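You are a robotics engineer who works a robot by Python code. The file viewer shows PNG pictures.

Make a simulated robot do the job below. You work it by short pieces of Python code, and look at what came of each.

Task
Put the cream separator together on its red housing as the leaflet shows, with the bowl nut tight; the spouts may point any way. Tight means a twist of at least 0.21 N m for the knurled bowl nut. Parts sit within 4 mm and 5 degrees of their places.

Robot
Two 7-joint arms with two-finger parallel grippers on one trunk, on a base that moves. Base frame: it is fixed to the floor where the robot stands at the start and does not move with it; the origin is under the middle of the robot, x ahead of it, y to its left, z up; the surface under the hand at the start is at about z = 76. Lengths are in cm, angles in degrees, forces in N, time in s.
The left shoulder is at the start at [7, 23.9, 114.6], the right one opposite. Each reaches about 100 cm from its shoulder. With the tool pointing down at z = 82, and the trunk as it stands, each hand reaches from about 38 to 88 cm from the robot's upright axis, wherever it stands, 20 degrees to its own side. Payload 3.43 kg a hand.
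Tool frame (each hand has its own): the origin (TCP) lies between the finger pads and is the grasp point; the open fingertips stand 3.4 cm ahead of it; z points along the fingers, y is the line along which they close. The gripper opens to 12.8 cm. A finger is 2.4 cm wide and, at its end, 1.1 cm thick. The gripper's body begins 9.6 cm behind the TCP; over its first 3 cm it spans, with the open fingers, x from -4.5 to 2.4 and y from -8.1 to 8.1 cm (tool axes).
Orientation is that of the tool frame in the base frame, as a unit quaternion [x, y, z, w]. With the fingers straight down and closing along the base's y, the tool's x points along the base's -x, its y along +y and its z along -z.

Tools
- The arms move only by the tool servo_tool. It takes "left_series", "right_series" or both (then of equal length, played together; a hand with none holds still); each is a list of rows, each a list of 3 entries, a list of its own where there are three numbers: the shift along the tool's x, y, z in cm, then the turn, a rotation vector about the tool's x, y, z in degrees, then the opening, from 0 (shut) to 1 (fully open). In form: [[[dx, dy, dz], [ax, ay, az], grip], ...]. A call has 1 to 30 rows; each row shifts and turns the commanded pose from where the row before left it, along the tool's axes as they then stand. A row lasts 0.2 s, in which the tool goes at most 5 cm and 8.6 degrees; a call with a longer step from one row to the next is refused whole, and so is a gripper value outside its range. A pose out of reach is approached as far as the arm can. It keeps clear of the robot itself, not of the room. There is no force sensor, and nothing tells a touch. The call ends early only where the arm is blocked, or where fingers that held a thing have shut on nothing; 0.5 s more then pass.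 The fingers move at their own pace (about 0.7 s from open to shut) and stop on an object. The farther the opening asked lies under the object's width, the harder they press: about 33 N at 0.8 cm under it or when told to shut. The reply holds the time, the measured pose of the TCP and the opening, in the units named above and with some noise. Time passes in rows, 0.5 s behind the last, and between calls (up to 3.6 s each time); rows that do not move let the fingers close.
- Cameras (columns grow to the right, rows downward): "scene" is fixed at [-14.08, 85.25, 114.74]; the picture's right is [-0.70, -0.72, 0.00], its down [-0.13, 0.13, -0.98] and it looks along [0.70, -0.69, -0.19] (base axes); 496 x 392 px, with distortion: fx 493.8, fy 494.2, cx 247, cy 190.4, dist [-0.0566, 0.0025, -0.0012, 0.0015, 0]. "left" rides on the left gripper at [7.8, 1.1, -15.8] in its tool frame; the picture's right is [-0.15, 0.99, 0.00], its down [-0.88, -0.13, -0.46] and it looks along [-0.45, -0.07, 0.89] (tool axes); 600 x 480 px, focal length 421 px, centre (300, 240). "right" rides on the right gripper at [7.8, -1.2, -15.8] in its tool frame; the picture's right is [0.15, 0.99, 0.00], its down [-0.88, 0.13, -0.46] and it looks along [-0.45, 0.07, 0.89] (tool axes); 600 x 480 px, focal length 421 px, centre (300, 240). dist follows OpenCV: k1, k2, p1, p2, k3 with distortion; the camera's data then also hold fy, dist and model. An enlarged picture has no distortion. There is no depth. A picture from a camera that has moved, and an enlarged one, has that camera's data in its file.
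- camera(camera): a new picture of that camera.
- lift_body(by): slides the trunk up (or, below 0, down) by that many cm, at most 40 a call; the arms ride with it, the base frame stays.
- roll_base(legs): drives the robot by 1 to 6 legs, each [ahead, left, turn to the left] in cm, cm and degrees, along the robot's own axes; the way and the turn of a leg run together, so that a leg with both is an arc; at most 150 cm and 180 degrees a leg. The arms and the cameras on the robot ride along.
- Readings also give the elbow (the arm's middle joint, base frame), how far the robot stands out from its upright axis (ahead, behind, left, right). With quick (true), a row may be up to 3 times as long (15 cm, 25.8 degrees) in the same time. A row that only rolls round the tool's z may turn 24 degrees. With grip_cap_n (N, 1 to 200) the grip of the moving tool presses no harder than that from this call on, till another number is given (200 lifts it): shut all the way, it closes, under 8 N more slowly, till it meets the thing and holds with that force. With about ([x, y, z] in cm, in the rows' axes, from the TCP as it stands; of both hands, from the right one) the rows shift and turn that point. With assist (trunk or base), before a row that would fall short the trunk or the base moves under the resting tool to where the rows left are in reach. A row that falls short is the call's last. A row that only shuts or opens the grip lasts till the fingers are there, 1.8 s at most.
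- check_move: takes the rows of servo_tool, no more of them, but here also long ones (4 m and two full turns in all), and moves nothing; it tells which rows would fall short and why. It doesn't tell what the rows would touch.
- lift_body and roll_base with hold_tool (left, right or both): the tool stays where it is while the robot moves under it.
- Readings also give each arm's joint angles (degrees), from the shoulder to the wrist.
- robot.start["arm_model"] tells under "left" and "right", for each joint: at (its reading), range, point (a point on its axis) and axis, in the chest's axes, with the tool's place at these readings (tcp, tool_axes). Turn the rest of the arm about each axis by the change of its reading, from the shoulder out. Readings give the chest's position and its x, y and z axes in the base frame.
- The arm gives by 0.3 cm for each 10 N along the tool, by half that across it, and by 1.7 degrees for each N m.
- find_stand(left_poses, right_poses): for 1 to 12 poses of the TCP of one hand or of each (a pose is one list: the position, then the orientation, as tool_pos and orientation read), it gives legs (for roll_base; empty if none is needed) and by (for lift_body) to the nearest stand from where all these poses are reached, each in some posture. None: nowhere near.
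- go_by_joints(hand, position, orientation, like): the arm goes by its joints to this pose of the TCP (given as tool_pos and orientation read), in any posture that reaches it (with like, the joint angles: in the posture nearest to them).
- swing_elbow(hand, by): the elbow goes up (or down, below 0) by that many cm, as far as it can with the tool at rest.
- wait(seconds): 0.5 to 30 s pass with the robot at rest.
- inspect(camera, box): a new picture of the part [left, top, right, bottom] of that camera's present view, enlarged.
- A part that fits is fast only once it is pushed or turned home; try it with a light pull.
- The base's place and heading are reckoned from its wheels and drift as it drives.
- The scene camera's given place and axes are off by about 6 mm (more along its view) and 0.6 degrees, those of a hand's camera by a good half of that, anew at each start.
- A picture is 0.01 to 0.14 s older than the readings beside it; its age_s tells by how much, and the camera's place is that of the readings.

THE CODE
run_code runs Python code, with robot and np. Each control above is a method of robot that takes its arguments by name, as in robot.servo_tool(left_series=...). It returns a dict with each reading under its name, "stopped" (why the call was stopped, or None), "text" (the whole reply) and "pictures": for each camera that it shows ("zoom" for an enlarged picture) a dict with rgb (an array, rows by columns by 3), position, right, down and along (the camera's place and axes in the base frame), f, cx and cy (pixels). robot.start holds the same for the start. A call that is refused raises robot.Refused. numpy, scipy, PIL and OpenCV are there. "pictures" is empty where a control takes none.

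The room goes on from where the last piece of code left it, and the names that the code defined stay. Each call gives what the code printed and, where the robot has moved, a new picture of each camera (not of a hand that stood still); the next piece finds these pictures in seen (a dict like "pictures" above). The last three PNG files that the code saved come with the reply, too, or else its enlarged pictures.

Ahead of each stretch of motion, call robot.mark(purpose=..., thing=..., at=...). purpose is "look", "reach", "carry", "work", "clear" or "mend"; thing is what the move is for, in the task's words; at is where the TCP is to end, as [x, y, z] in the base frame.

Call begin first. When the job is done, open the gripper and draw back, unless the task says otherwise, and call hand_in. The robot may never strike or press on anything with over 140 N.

Request:
begin()

```text
The code runs in /workdir/runs/start0.
t: 0.0
left_tool_pos: [69.51, 18.17, 114.23]
left_orientation: [-0.001, 1.0, 0.0, 0.0]
left_width: 12.82
left_joint angles: [101.4, 24.3, -71.2, 70.4, 92.2, -115.3, 48.3]
left_elbow: [46.41, 38.9, 123.5]
right_tool_pos: [46.39, -23.96, 114.28]
right_orientation: [0.001, 1.0, 0.0, -0.001]
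right_width: 12.8
right_joint angles: [101.8, 46.1, -64.1, 118.5, -64.5, 115.1, -99.9]
right_elbow: [37.76, -52.94, 122.77]
trunk travel left (down, up): [-62.6, 31.4]
robot x, y, heading: [0.21, -0.01, 0.1]
stands out: [75.3, 29.9, 47.2, 60.9]
chest position: [0.46, -0.12, 114.58]
chest axes: [[1.0, 0.0, -0.0044], [0.0, 1.0, 0.0005], [0.0044, -0.0005, 1.0]]
at 0 s; pictures: scene, right, left
```

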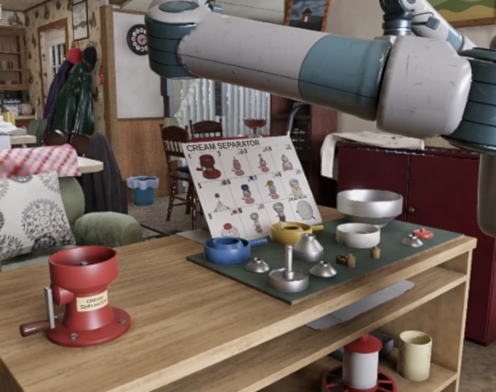

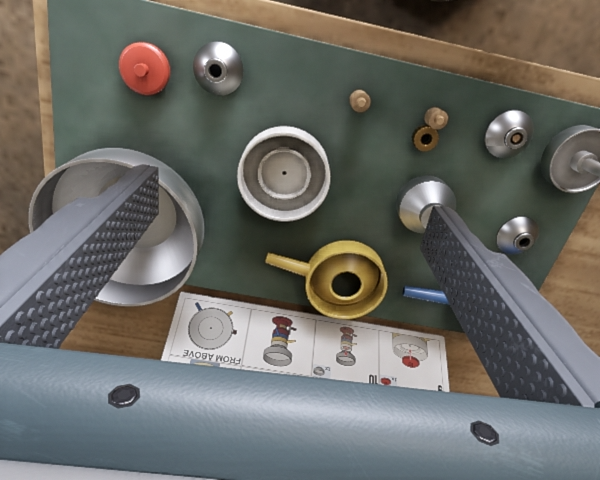

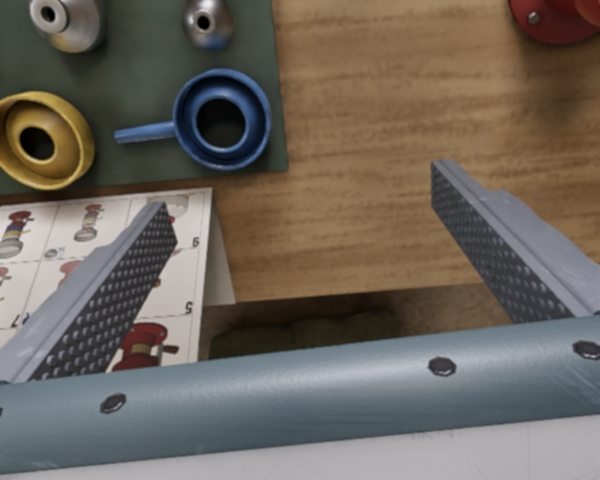

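```python
from PIL import Image
import cv2
print(robot.start.keys())
print(robot.start['arm_model'])
def save(p,name): Image.fromarray(p['rgb']).save(name)
r=robot.inspect(camera='scene',box=[175,125,330,250])
print(r['text'])
z=r['pictures']['zoom']; print({k:(v if k!='rgb' else v.shape) for k,v in z.items()})
save(z,'leaf.png')
```

```text
dict_keys(['stopped', 'text', 't', 'left_tool_pos', 'left_orientation', 'left_width', 'left_joint angles', 'left_elbow', 'right_tool_pos', 'right_orientation', 'right_width', 'right_joint angles', 'right_elbow', 'trunk travel left (down, up)', 'robot x, y, heading', 'stands out', 'chest position', 'chest axes', 'pictures', 'arm_model'])
{'left': {'at': [101.35, 24.31, -71.24, 70.42, 92.23, -115.32, 48.31], 'range': [[-66.0, 170.0], [-23.0, 147.0], [-147.0, 147.0], [2.0, 144.0], [-164.0, 164.0], [-115.0, 115.0], [-172.0, 172.0]], 'point': [[6.49, 16.38, 0.06], [6.49, 24.0, 0.05], [17.97, 29.29, 2.41], [45.77, 38.82, 9.19], [54.61, 33.76, 13.98], [68.3, 18.32, 23.87], [68.34, 18.32, 18.37]], 'axis': [[0.0, -1.0, 0.0005], [-0.2012, 0.0005, 0.9796], [-0.8927, -0.4118, -0.1831], [0.3202, -0.2935, -0.9008], [-0.598, 0.6748, -0.4324], [-0.7466, -0.6652, -0.0055], [-0.0076, 0.0002, 1.0]], 'slides': [False, False, False, False, False, False, False], 'tcp': [68.48, 18.31, 0.27], 'tool_axes': [[-1.0, -0.0001, -0.0076], [-0.0001, 1.0, -0.0002], [0.0076, -0.0002, -1.0]]}, 'right': {'at': [101.83, 46.12, -64.09, 118.47, -64.55, 115.1, -99.92], 'range': [[-66.0, 170.0], [-23.0, 147.0], [-147.0, 147.0], [2.0, 144.0], [-164.0, 164.0], [-115.0, 115.0], [-172.0, 172.0]], 'point': [[6.49, -16.27, 0.07], [6.49, -23.89, 0.08], [15.2, -33.15, 1.95], [37.3, -52.73, 8.14], [41.75, -44.22, 14.02], [45.27, -23.8, 23.75], [45.31, -23.8, 18.25]], 'axis': [[0.0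, -1.0, 0.0005], [0.2093, -0.0005, -0.9778], [0.6778, -0.7207, 0.1455], [-0.4962, -0.3025, 0.8138], [0.1538, 0.8919, 0.4253], [-0.9848, 0.1736, -0.0078], [0.0079, -0.0002, -1.0]], 'slides': [False, False, False, False, False, False, False], 'tcp': [45.46, -23.81, 0.15], 'tool_axes': [[-1.0, 0.0013, -0.0079], [0.0013, 1.0, -0.0001], [0.0079, -0.0002, -1.0]]}}
3.10 times; it has an f, cx and cy of its own
{'position': array([-14.08,  85.25, 114.74]), 'right': array([-0.6989, -0.7152,  0.    ]), 'down': array([-0.1345,  0.1315, -0.9821]), 'along': array([ 0.7024, -0.6864, -0.1881]), 'f': 1529.7, 'cx': 231.0, 'cy': 202.7, 'age_s': 0.025, 'rgb': (388, 496, 3)}
at 0 s; pictures: leaf.png
```

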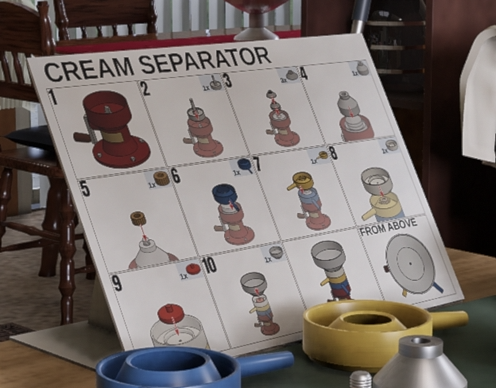

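```python
def insp(cam,box,name=None,scale=2):
    r=robot.inspect(camera=cam,box=box); z=r['pictures']['zoom']
    if name:
        im=Image.fromarray(z['rgb']); im=im.resize((im.width*scale,im.height*scale),Image.LANCZOS); im.save(name)
    return z
insp('scene',[185,140,255,195],'a.png'); insp('scene',[240,135,310,190],'b.png'); insp('scene',[195,170,265,225],'c.png')
```

```text
at 0 s; pictures: a.png, b.png, c.png
```

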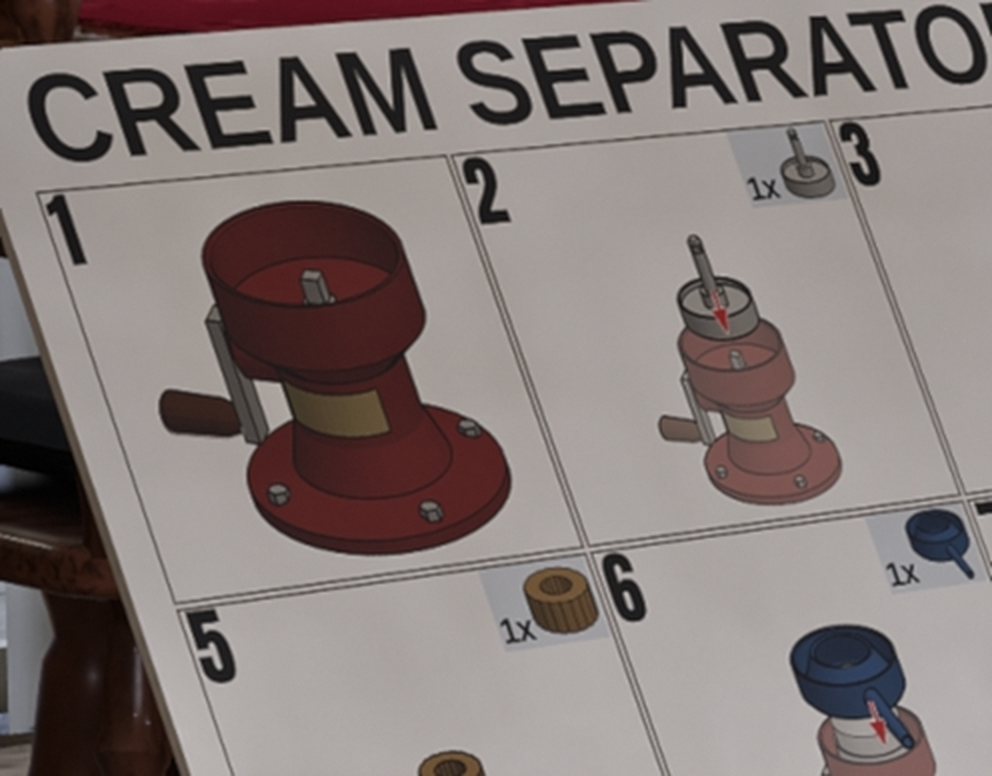

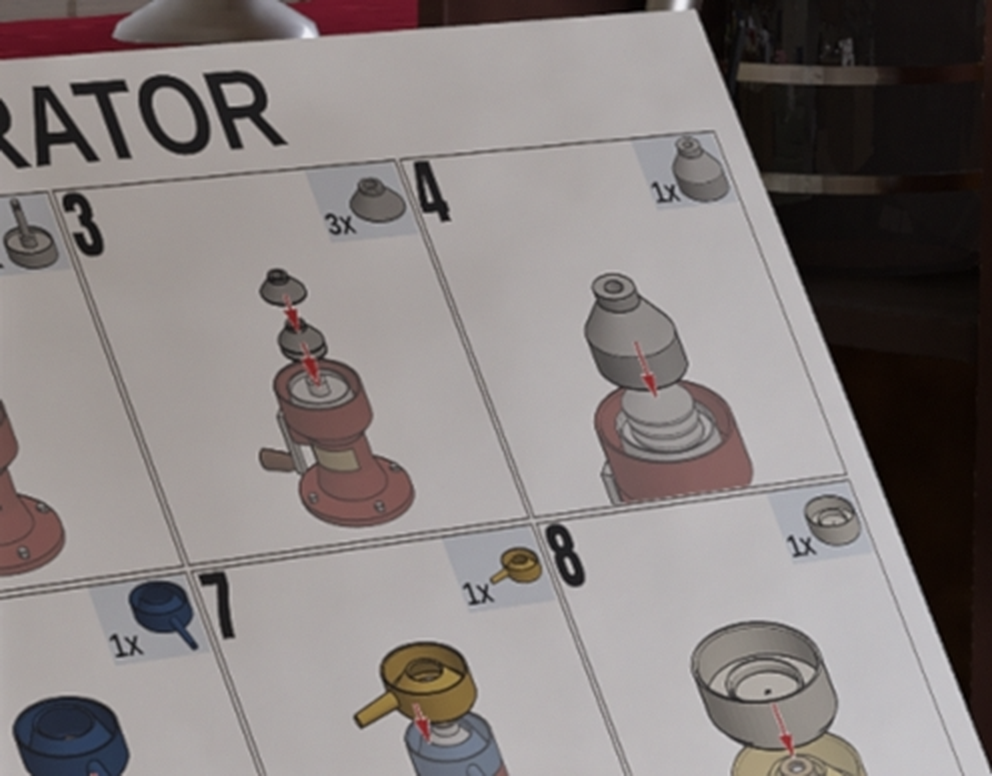

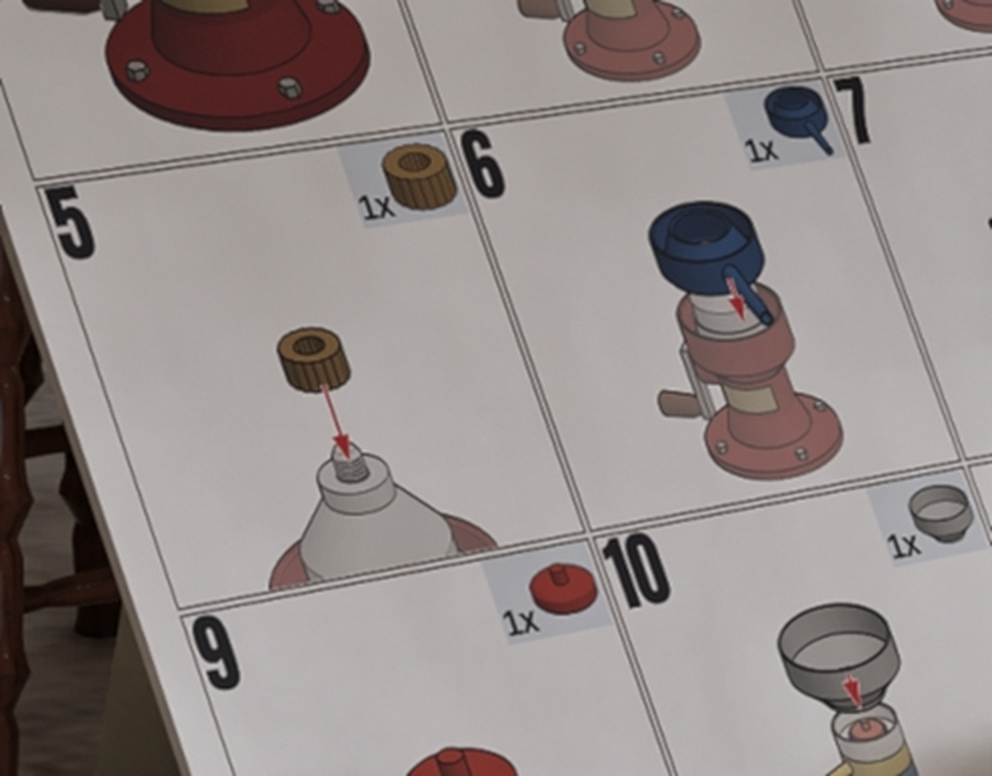

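```python
insp('scene',[250,165,320,220],'a.png'); insp('scene',[205,195,275,250],'b.png'); insp('right',[160,280,460,400],'c.png')
```

```text
at 0 s; pictures: a.png, b.png, c.png
```

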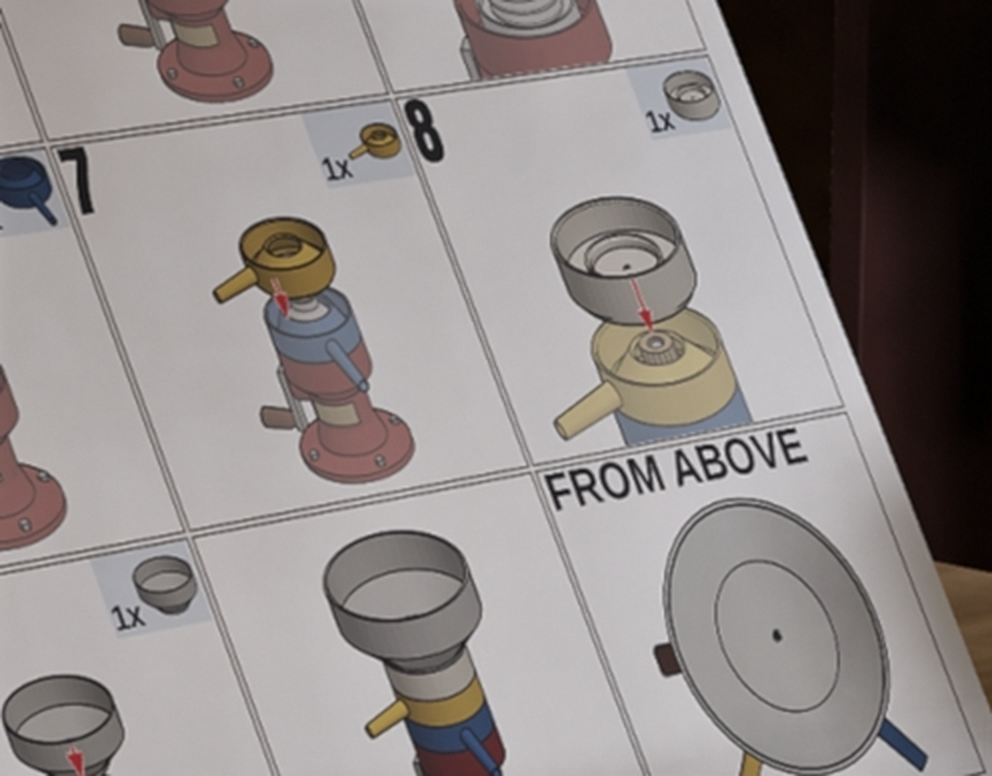

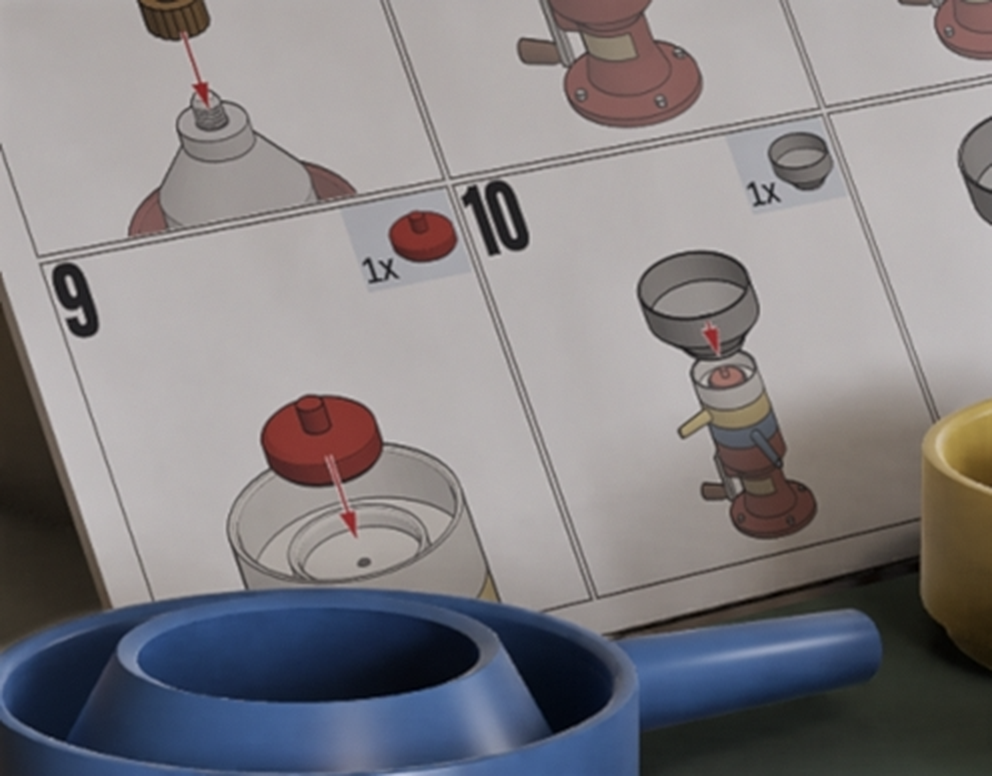

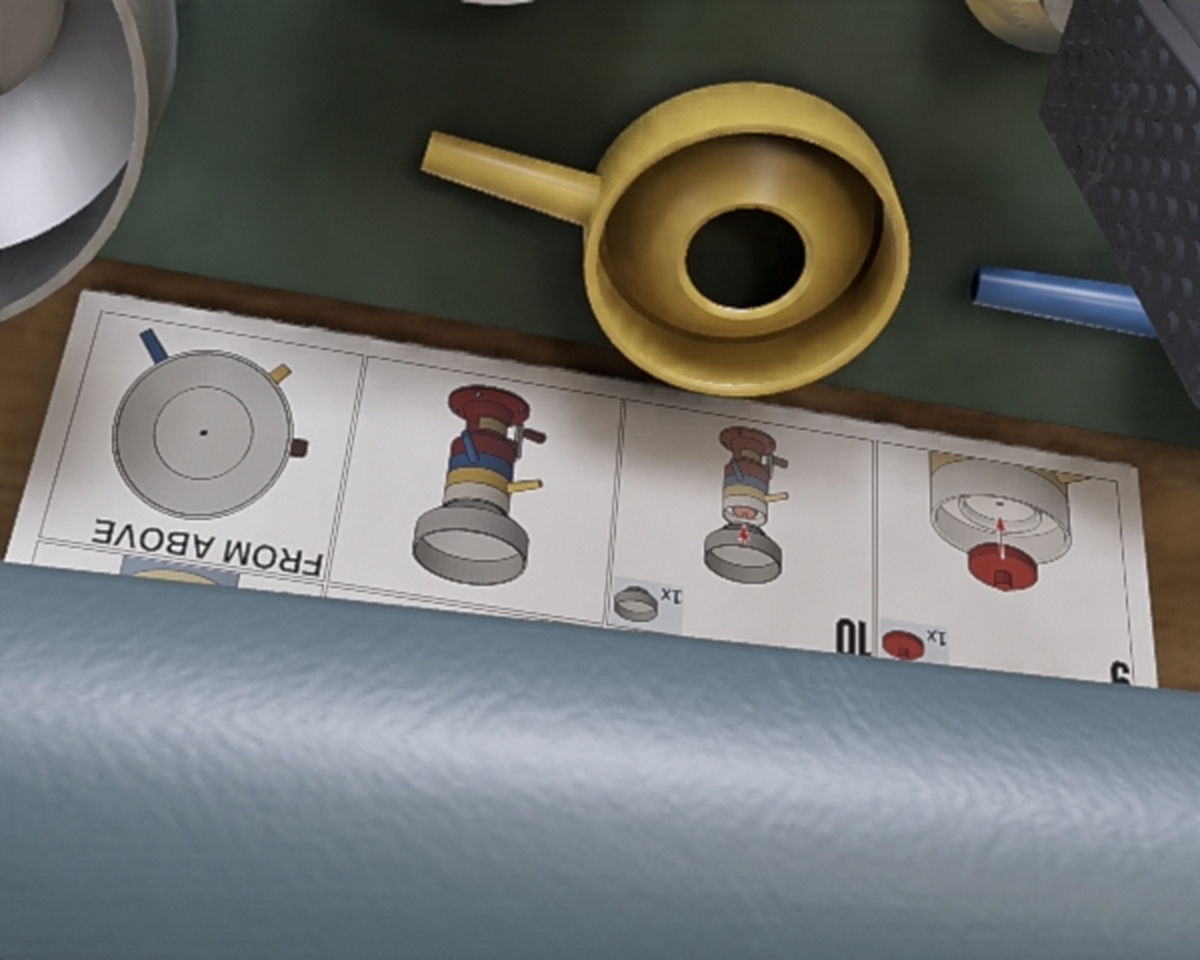

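```python
insp('scene',[230,225,340,305],'a.png'); insp('scene',[325,180,445,275],'b.png'); insp('scene',[10,235,150,355],'c.png')
```

```text
at 0 s; pictures: a.png, b.png, c.png
```

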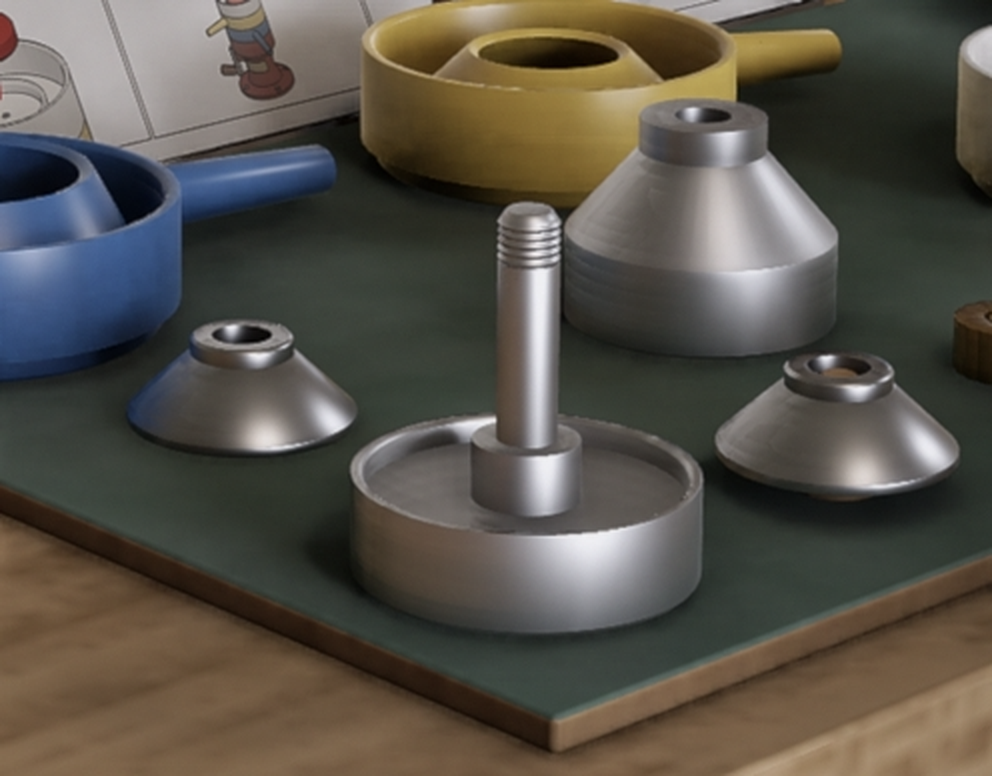

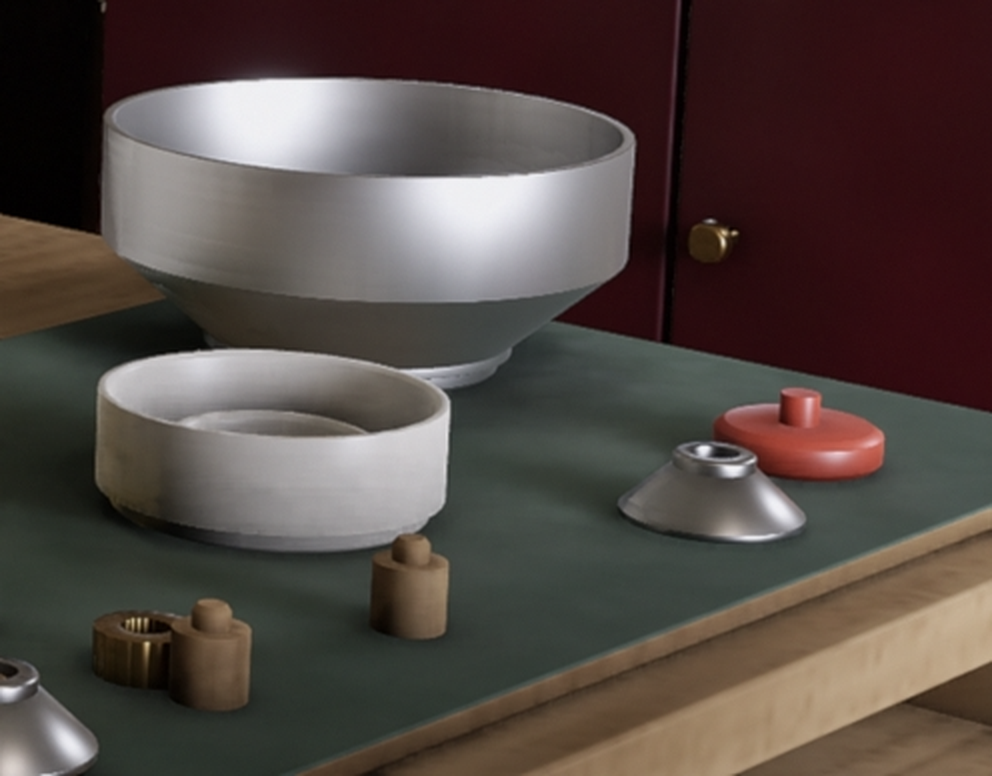

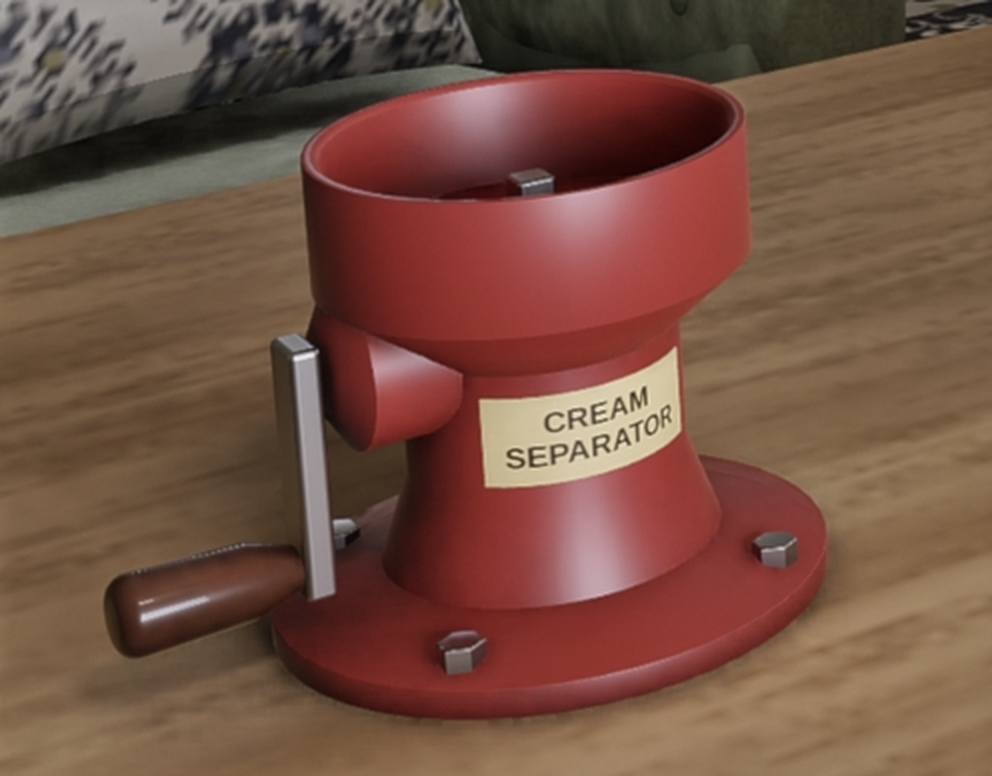

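```python
insp('right',[450,90,600,210],'a.png'); insp('right',[330,70,480,190],'b.png'); insp('right',[105,20,255,140],'c.png')
```

```text
at 0 s; pictures: a.png, b.png, c.png
```

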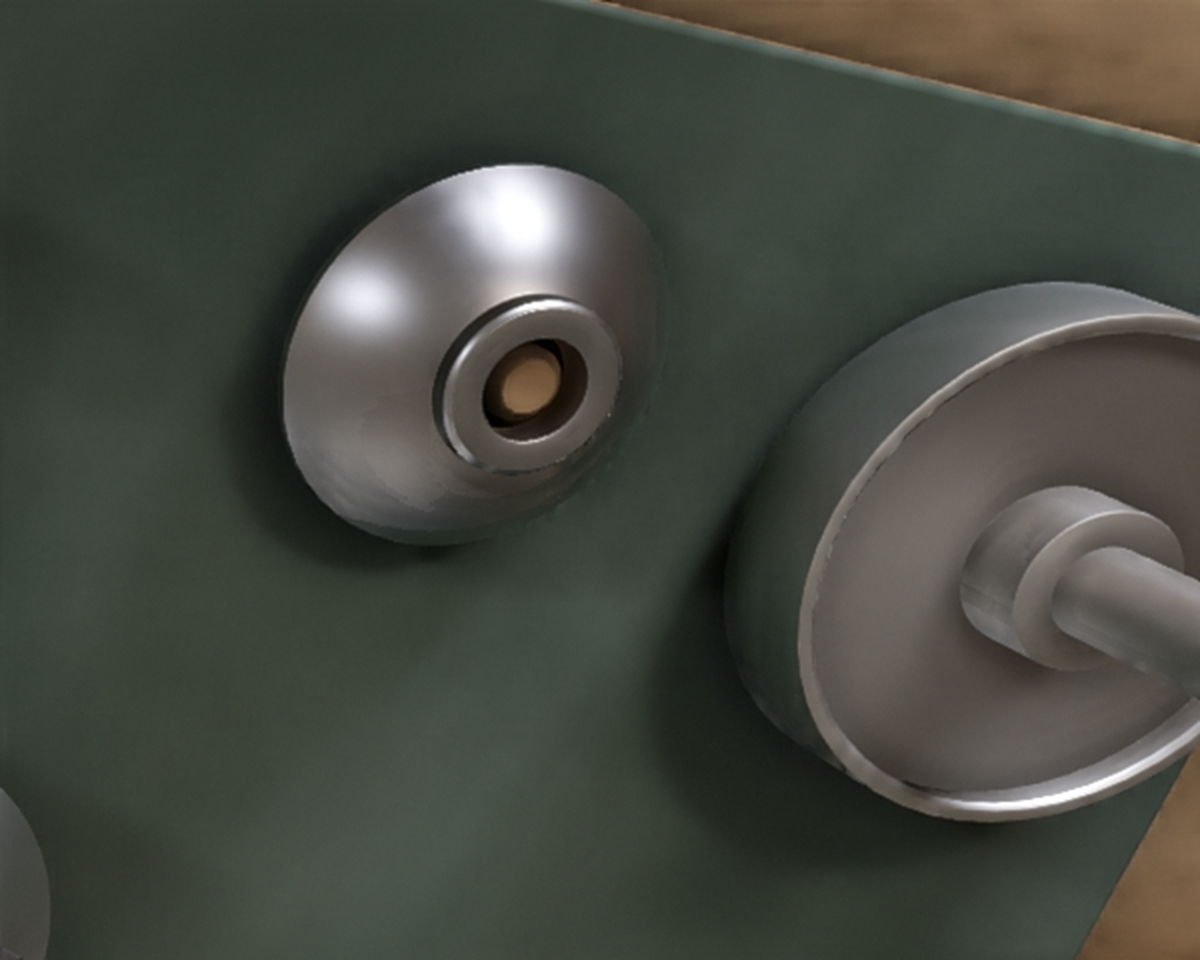

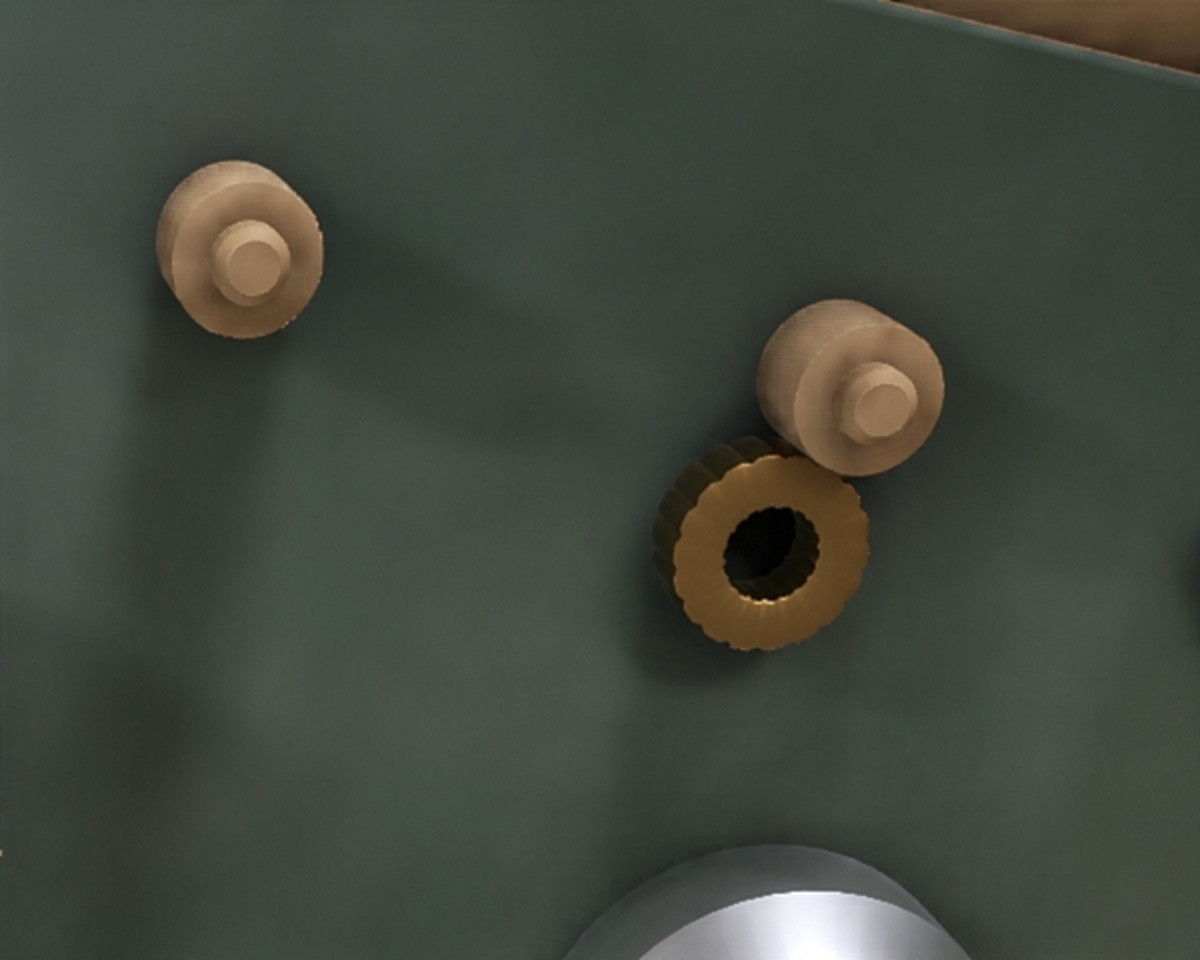

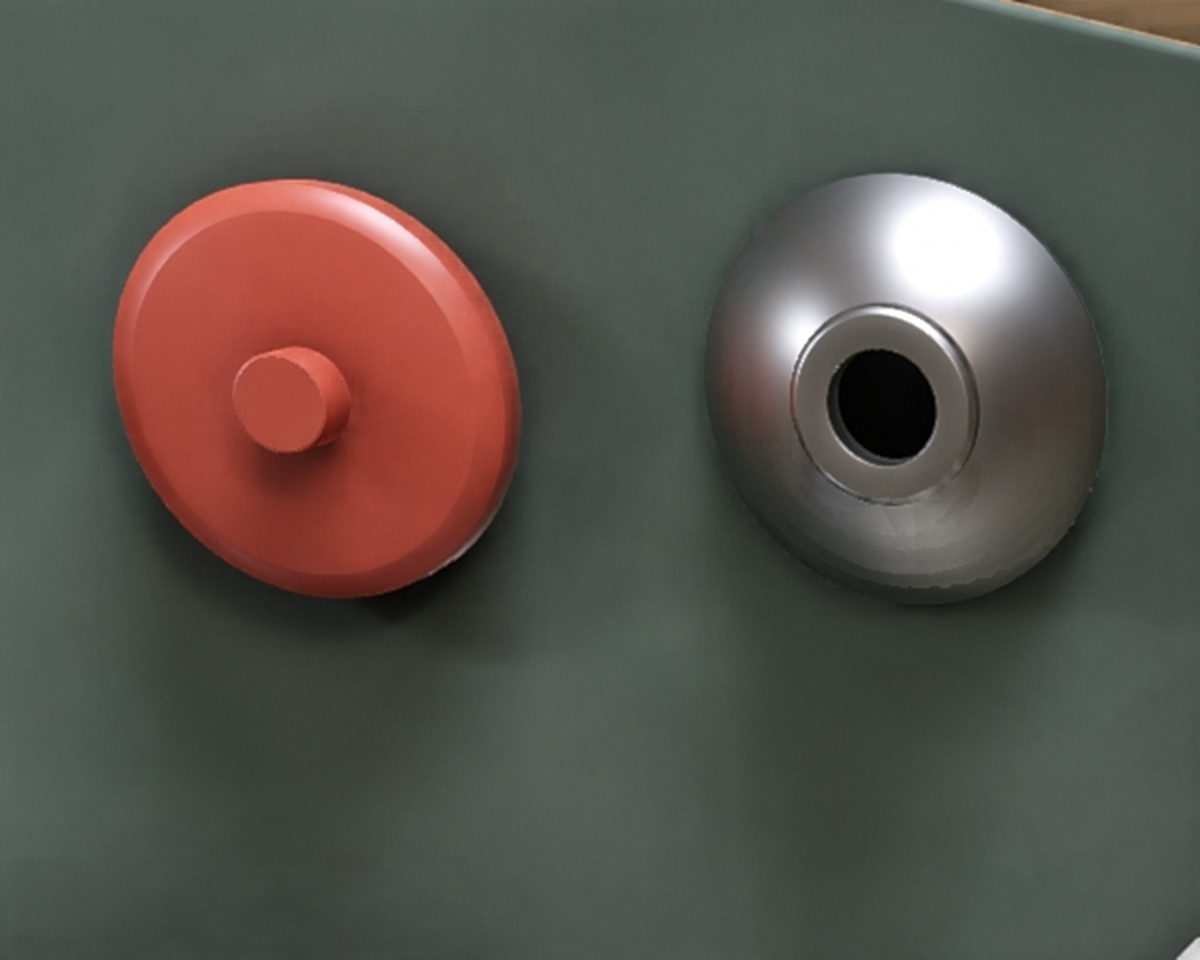

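```python
from scipy.spatial.transform import Rotation as Rot
from scipy.optimize import least_squares
np.set_printoptions(precision=3,suppress=True,linewidth=150)
S0=robot.start['pictures']
for k,p in S0.items(): print(k,{a:b for a,b in p.items() if a!='rgb'})
def ray(p,u,v):
    x=(u-p['cx'])/p['f']; y=(v-p['cy'])/p.get('fy',p['f'])
    if p.get('dist') is not None:
        q=cv2.undistortPoints(np.array([[[x,y]]],float),np.eye(3),np.array(p['dist'],float)); x,y=q[0,0]
    d=np.array(p['right'])*x+np.array(p['down'])*y+np.array(p['along']); return np.array(p['position'],float),d/np.linalg.norm(d)
def onz(p,u,v,z):
    o,d=ray(p,u,v); return o+d*(z-o[2])/d[2]
def proj(p,P):
    D=np.atleast_2d(P)-np.array(p['position']); a=D@np.array(p['along']); x=D@np.array(p['right'])/a; y=D@np.array(p['down'])/a
    if p.get('dist') is not None:
        k1,k2,p1,p2,k3=p['dist']; r2=x*x+y*y; f=1+k1*r2+k2*r2**2+k3*r2**3
        x,y=x*f+2*p1*x*y+p2*(r2+2*x*x), y*f+p1*(r2+2*y*y)+2*p2*x*y
    return np.c_[p['cx']+p['f']*x,p['cy']+p.get('fy',p['f'])*y]
def tri(*rays):
    A=np.zeros((3,3));b=np.zeros(3)
    for o,d in rays:
        M=np.eye(3)-np.outer(d,d);A+=M;b+=M@o
    P=np.linalg.solve(A,b); return P,[round(float(np.linalg.norm(np.cross(P-o,d))),2) for o,d in rays]
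Z={}
Z['s1']=insp('scene',[230,225,340,305]); Z['s2']=insp('scene',[325,180,445,275]); Z['s3']=insp('scene',[10,235,150,355])
Z['r1']=insp('right',[450,90,600,210]); Z['r2']=insp('right',[330,70,480,190]); Z['r3']=insp('right',[105,20,255,140])
h=lambda p,u,v: ray(p,u/2,v/2)
print('discPeg',tri(h(Z['s1'],838,364),h(Z['r1'],535,389)))
print('nut',tri(h(Z['s2'],143,624),h(Z['r2'],771,554)))
print('peg near',tri(h(Z['s2'],211,603),h(Z['r2'],882,409)))
print('peg far',tri(h(Z['s2'],411,538),h(Z['r2'],253,267)))
print('disc far',tri(h(Z['s2'],715,452),h(Z['r3'],882,406)))
print('float',tri(h(Z['s2'],800,393),h(Z['r3'],280,403)))
print('hood',tri(h(Z['s1'],703,115),ray(S0['left'],48,14)))
print('disc1',tri(h(Z['s1'],241,333),ray(S0['left'],203.5,22),ray(S0['right'],524,241)))
Z['l1']=insp('left',[0,0,250,200],'a.png'); Z['l2']=insp('left',[450,0,600,120],'b.png'); Z['r4']=insp('right',[10,110,350,330],'c.png')
```

```text
scene {'position': array([-14.08,  85.25, 114.74]), 'right': array([-0.699, -0.715,  0.   ]), 'down': array([-0.135,  0.132, -0.982]), 'along': array([ 0.702, -0.686, -0.188]), 'f': 493.8, 'cx': 247.0, 'cy': 190.4, 'fy': 494.2, 'dist': array([-0.057,  0.003, -0.001,  0.002,  0.   ]), 'model': 'radial', 'age_s': 0.025}
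right {'position': array([ 38.67, -25.16, 129.93]), 'right': array([-0.146,  0.989,  0.002]), 'down': array([0.881, 0.129, 0.455]), 'along': array([ 0.45 ,  0.068, -0.89 ]), 'f': 420.9, 'cx': 300.0, 'cy': 240.0, 'age_s': 0.034}
left {'position': array([ 61.71,  19.15, 130.09]), 'right': array([ 0.146,  0.989, -0.001]), 'down': array([ 0.881, -0.13 ,  0.455]), 'along': array([ 0.45 , -0.067, -0.891]), 'f': 420.9, 'cx': 300.0, 'cy': 240.0, 'age_s': 0.04}
discPeg (array([46.961,  2.52 , 79.431]), [0.1, 0.1])
nut (array([48.996, -7.635, 77.768]), [0.15, 0.15])
peg near (array([46.39 , -7.083, 79.151]), [0.14, 0.14])
peg far (array([ 45.806, -16.711,  79.091]), [0.17, 0.17])
disc far (array([ 44.879, -33.831,  78.497]), [0.24, 0.24])
float (array([ 46.093, -42.229,  78.653]), [0.27, 0.27])
hood (array([57.267, -5.493, 82.087]), [0.36, 0.36])
disc1 (array([60.172,  9.101, 78.708]), [0.37, 0.41, 0.06])
at 0 s; pictures: a.png, b.png, c.png
```

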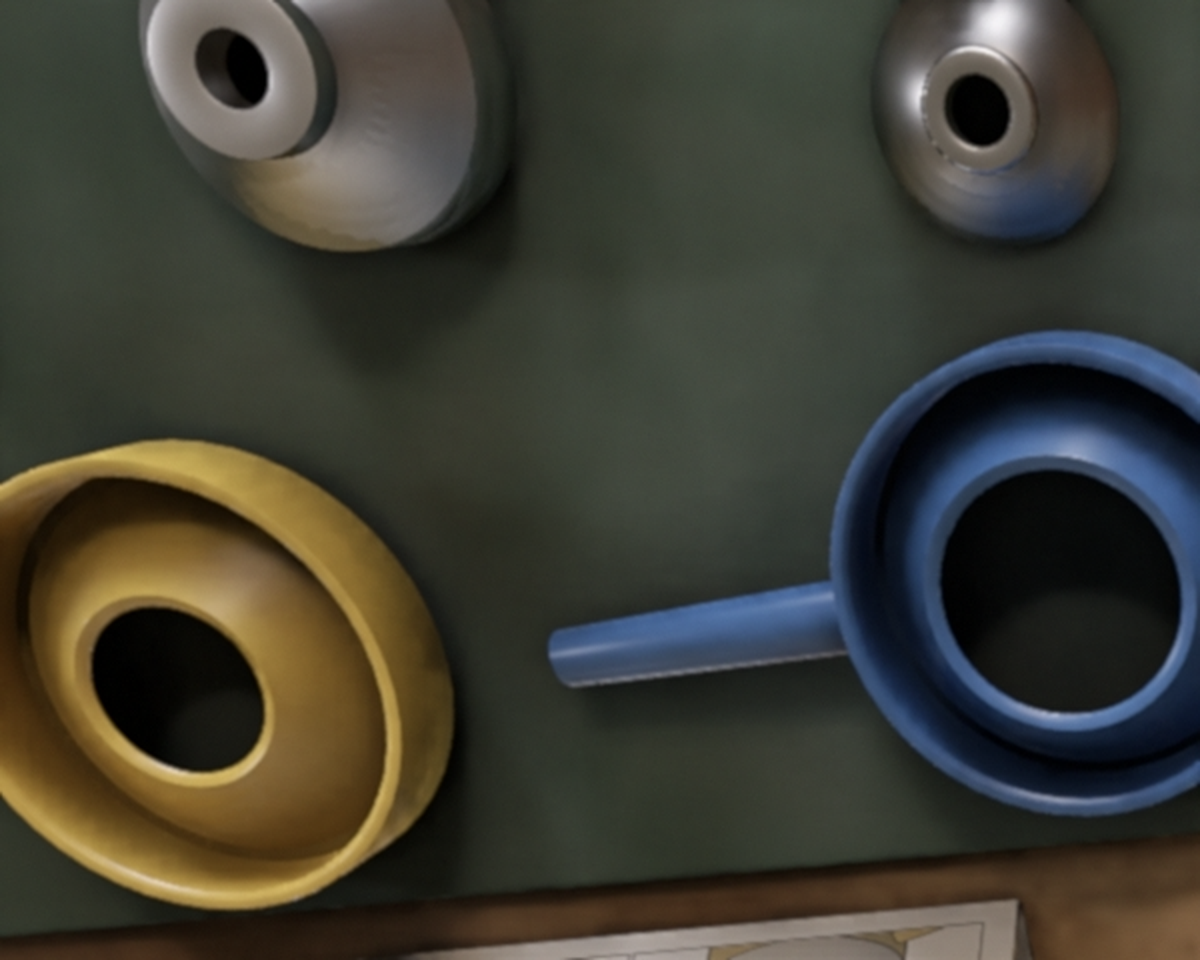

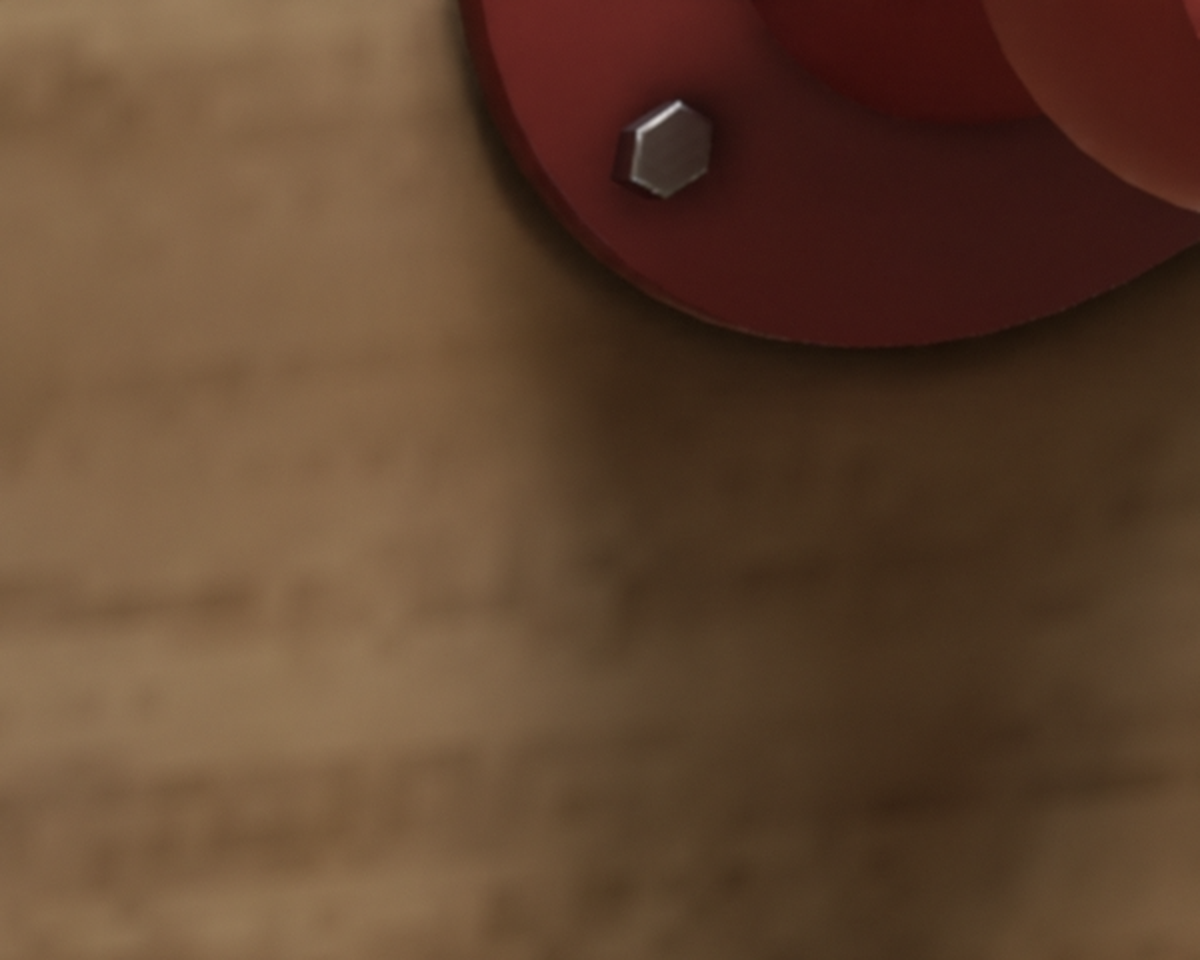

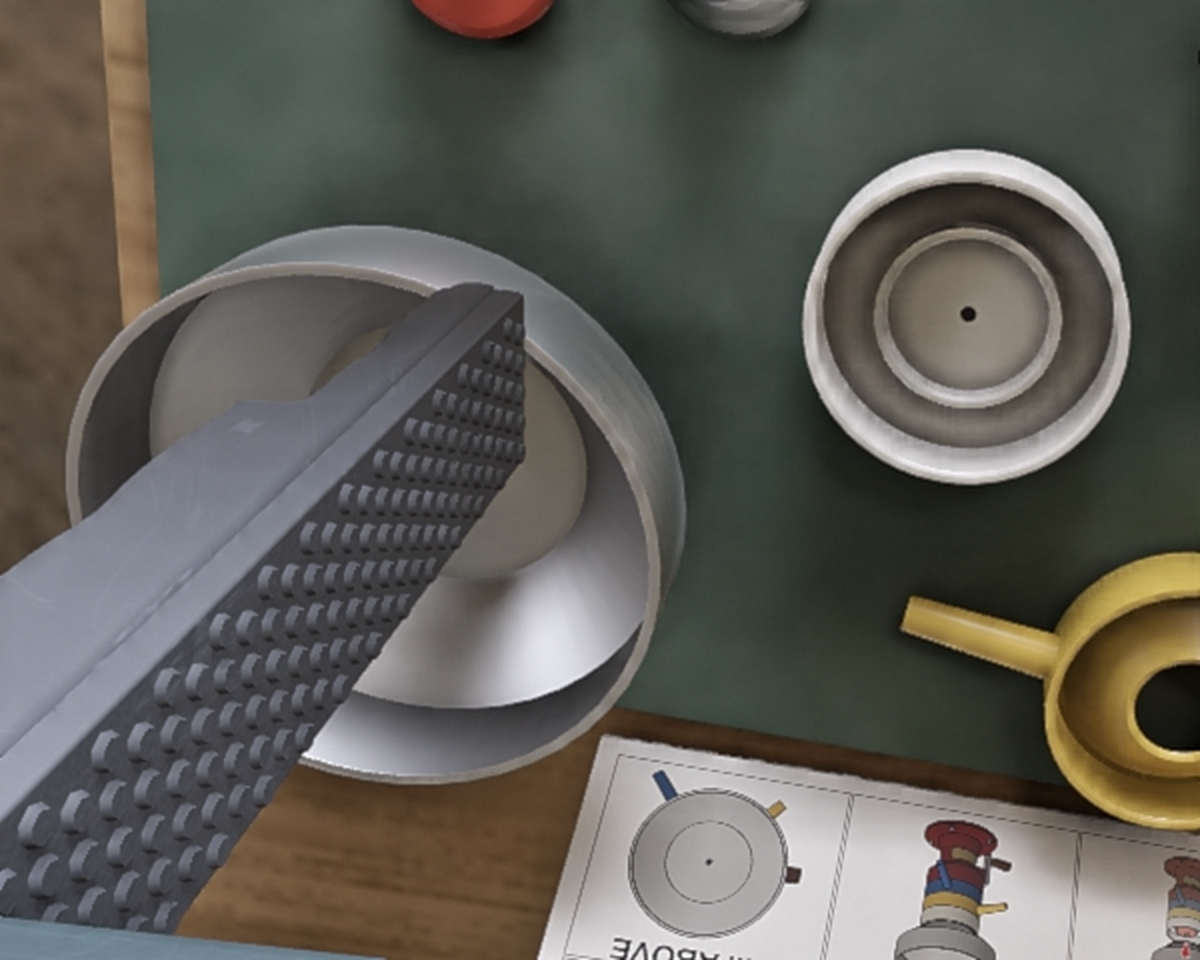

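```python
def zoom_at(cam,P,half,name=None,pic=None,scale=2):
    p=pic or robot.camera(camera=cam)['pictures'][cam]
    u,v=proj(p,P)[0]; H,W=p['rgb'].shape[:2]
    hw=half; hh=half*H/W
    u=min(max(u,hw),W-hw); v=min(max(v,hh),H-hh)
    return insp(cam,[int(round(u-hw)),int(round(v-hh)),int(round(u+hw)),int(round(v+hh))],name,scale)
def rz(p,u,v,ax):
    o,d=ray(p,u,v); t=((np.array(ax[:2])-o[:2])@d[:2])/(d[:2]@d[:2]); P=o+t*d
    return round(float(np.cross(d[:2]/np.linalg.norm(d[:2]),np.array(ax[:2])-P[:2])),2),round(float(P[2]),2)
print('bowl boss top',tri(h(Z['s1'],526,438),h(Z['r1'],1100,590)))
print('mat corner',onz(Z['s1'],555/2,720/2,76),onz(Z['s1'],555/2,752/2,75.2))
print('bolt L',onz(Z['l2'],335,75,76.8))
for uv in [(461,642),(776,541),(340,527)]: print('bolt',onz(Z['s3'],uv[0]/2,uv[1]/2,76.8))
Z['sH']=insp('scene',[42,238,125,304],'a.png')
Z['sB']=insp('scene',[195,215,278,281],'b.png')
insp('scene',[222,146,250,182],'c.png')
```

```text
bowl boss top (array([48.559, 12.143, 79.634]), [0.04, 0.04])
mat corner [43.347 17.174 76.   ] [43.446 17.037 75.2  ]
bolt L [64.895 45.109 76.8  ]
bolt [57.811 54.239 76.8  ]
bolt [57.303 45.512 76.8  ]
bolt [66.47  53.663 76.8  ]
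at 0 s; pictures: a.png, b.png, c.png
```

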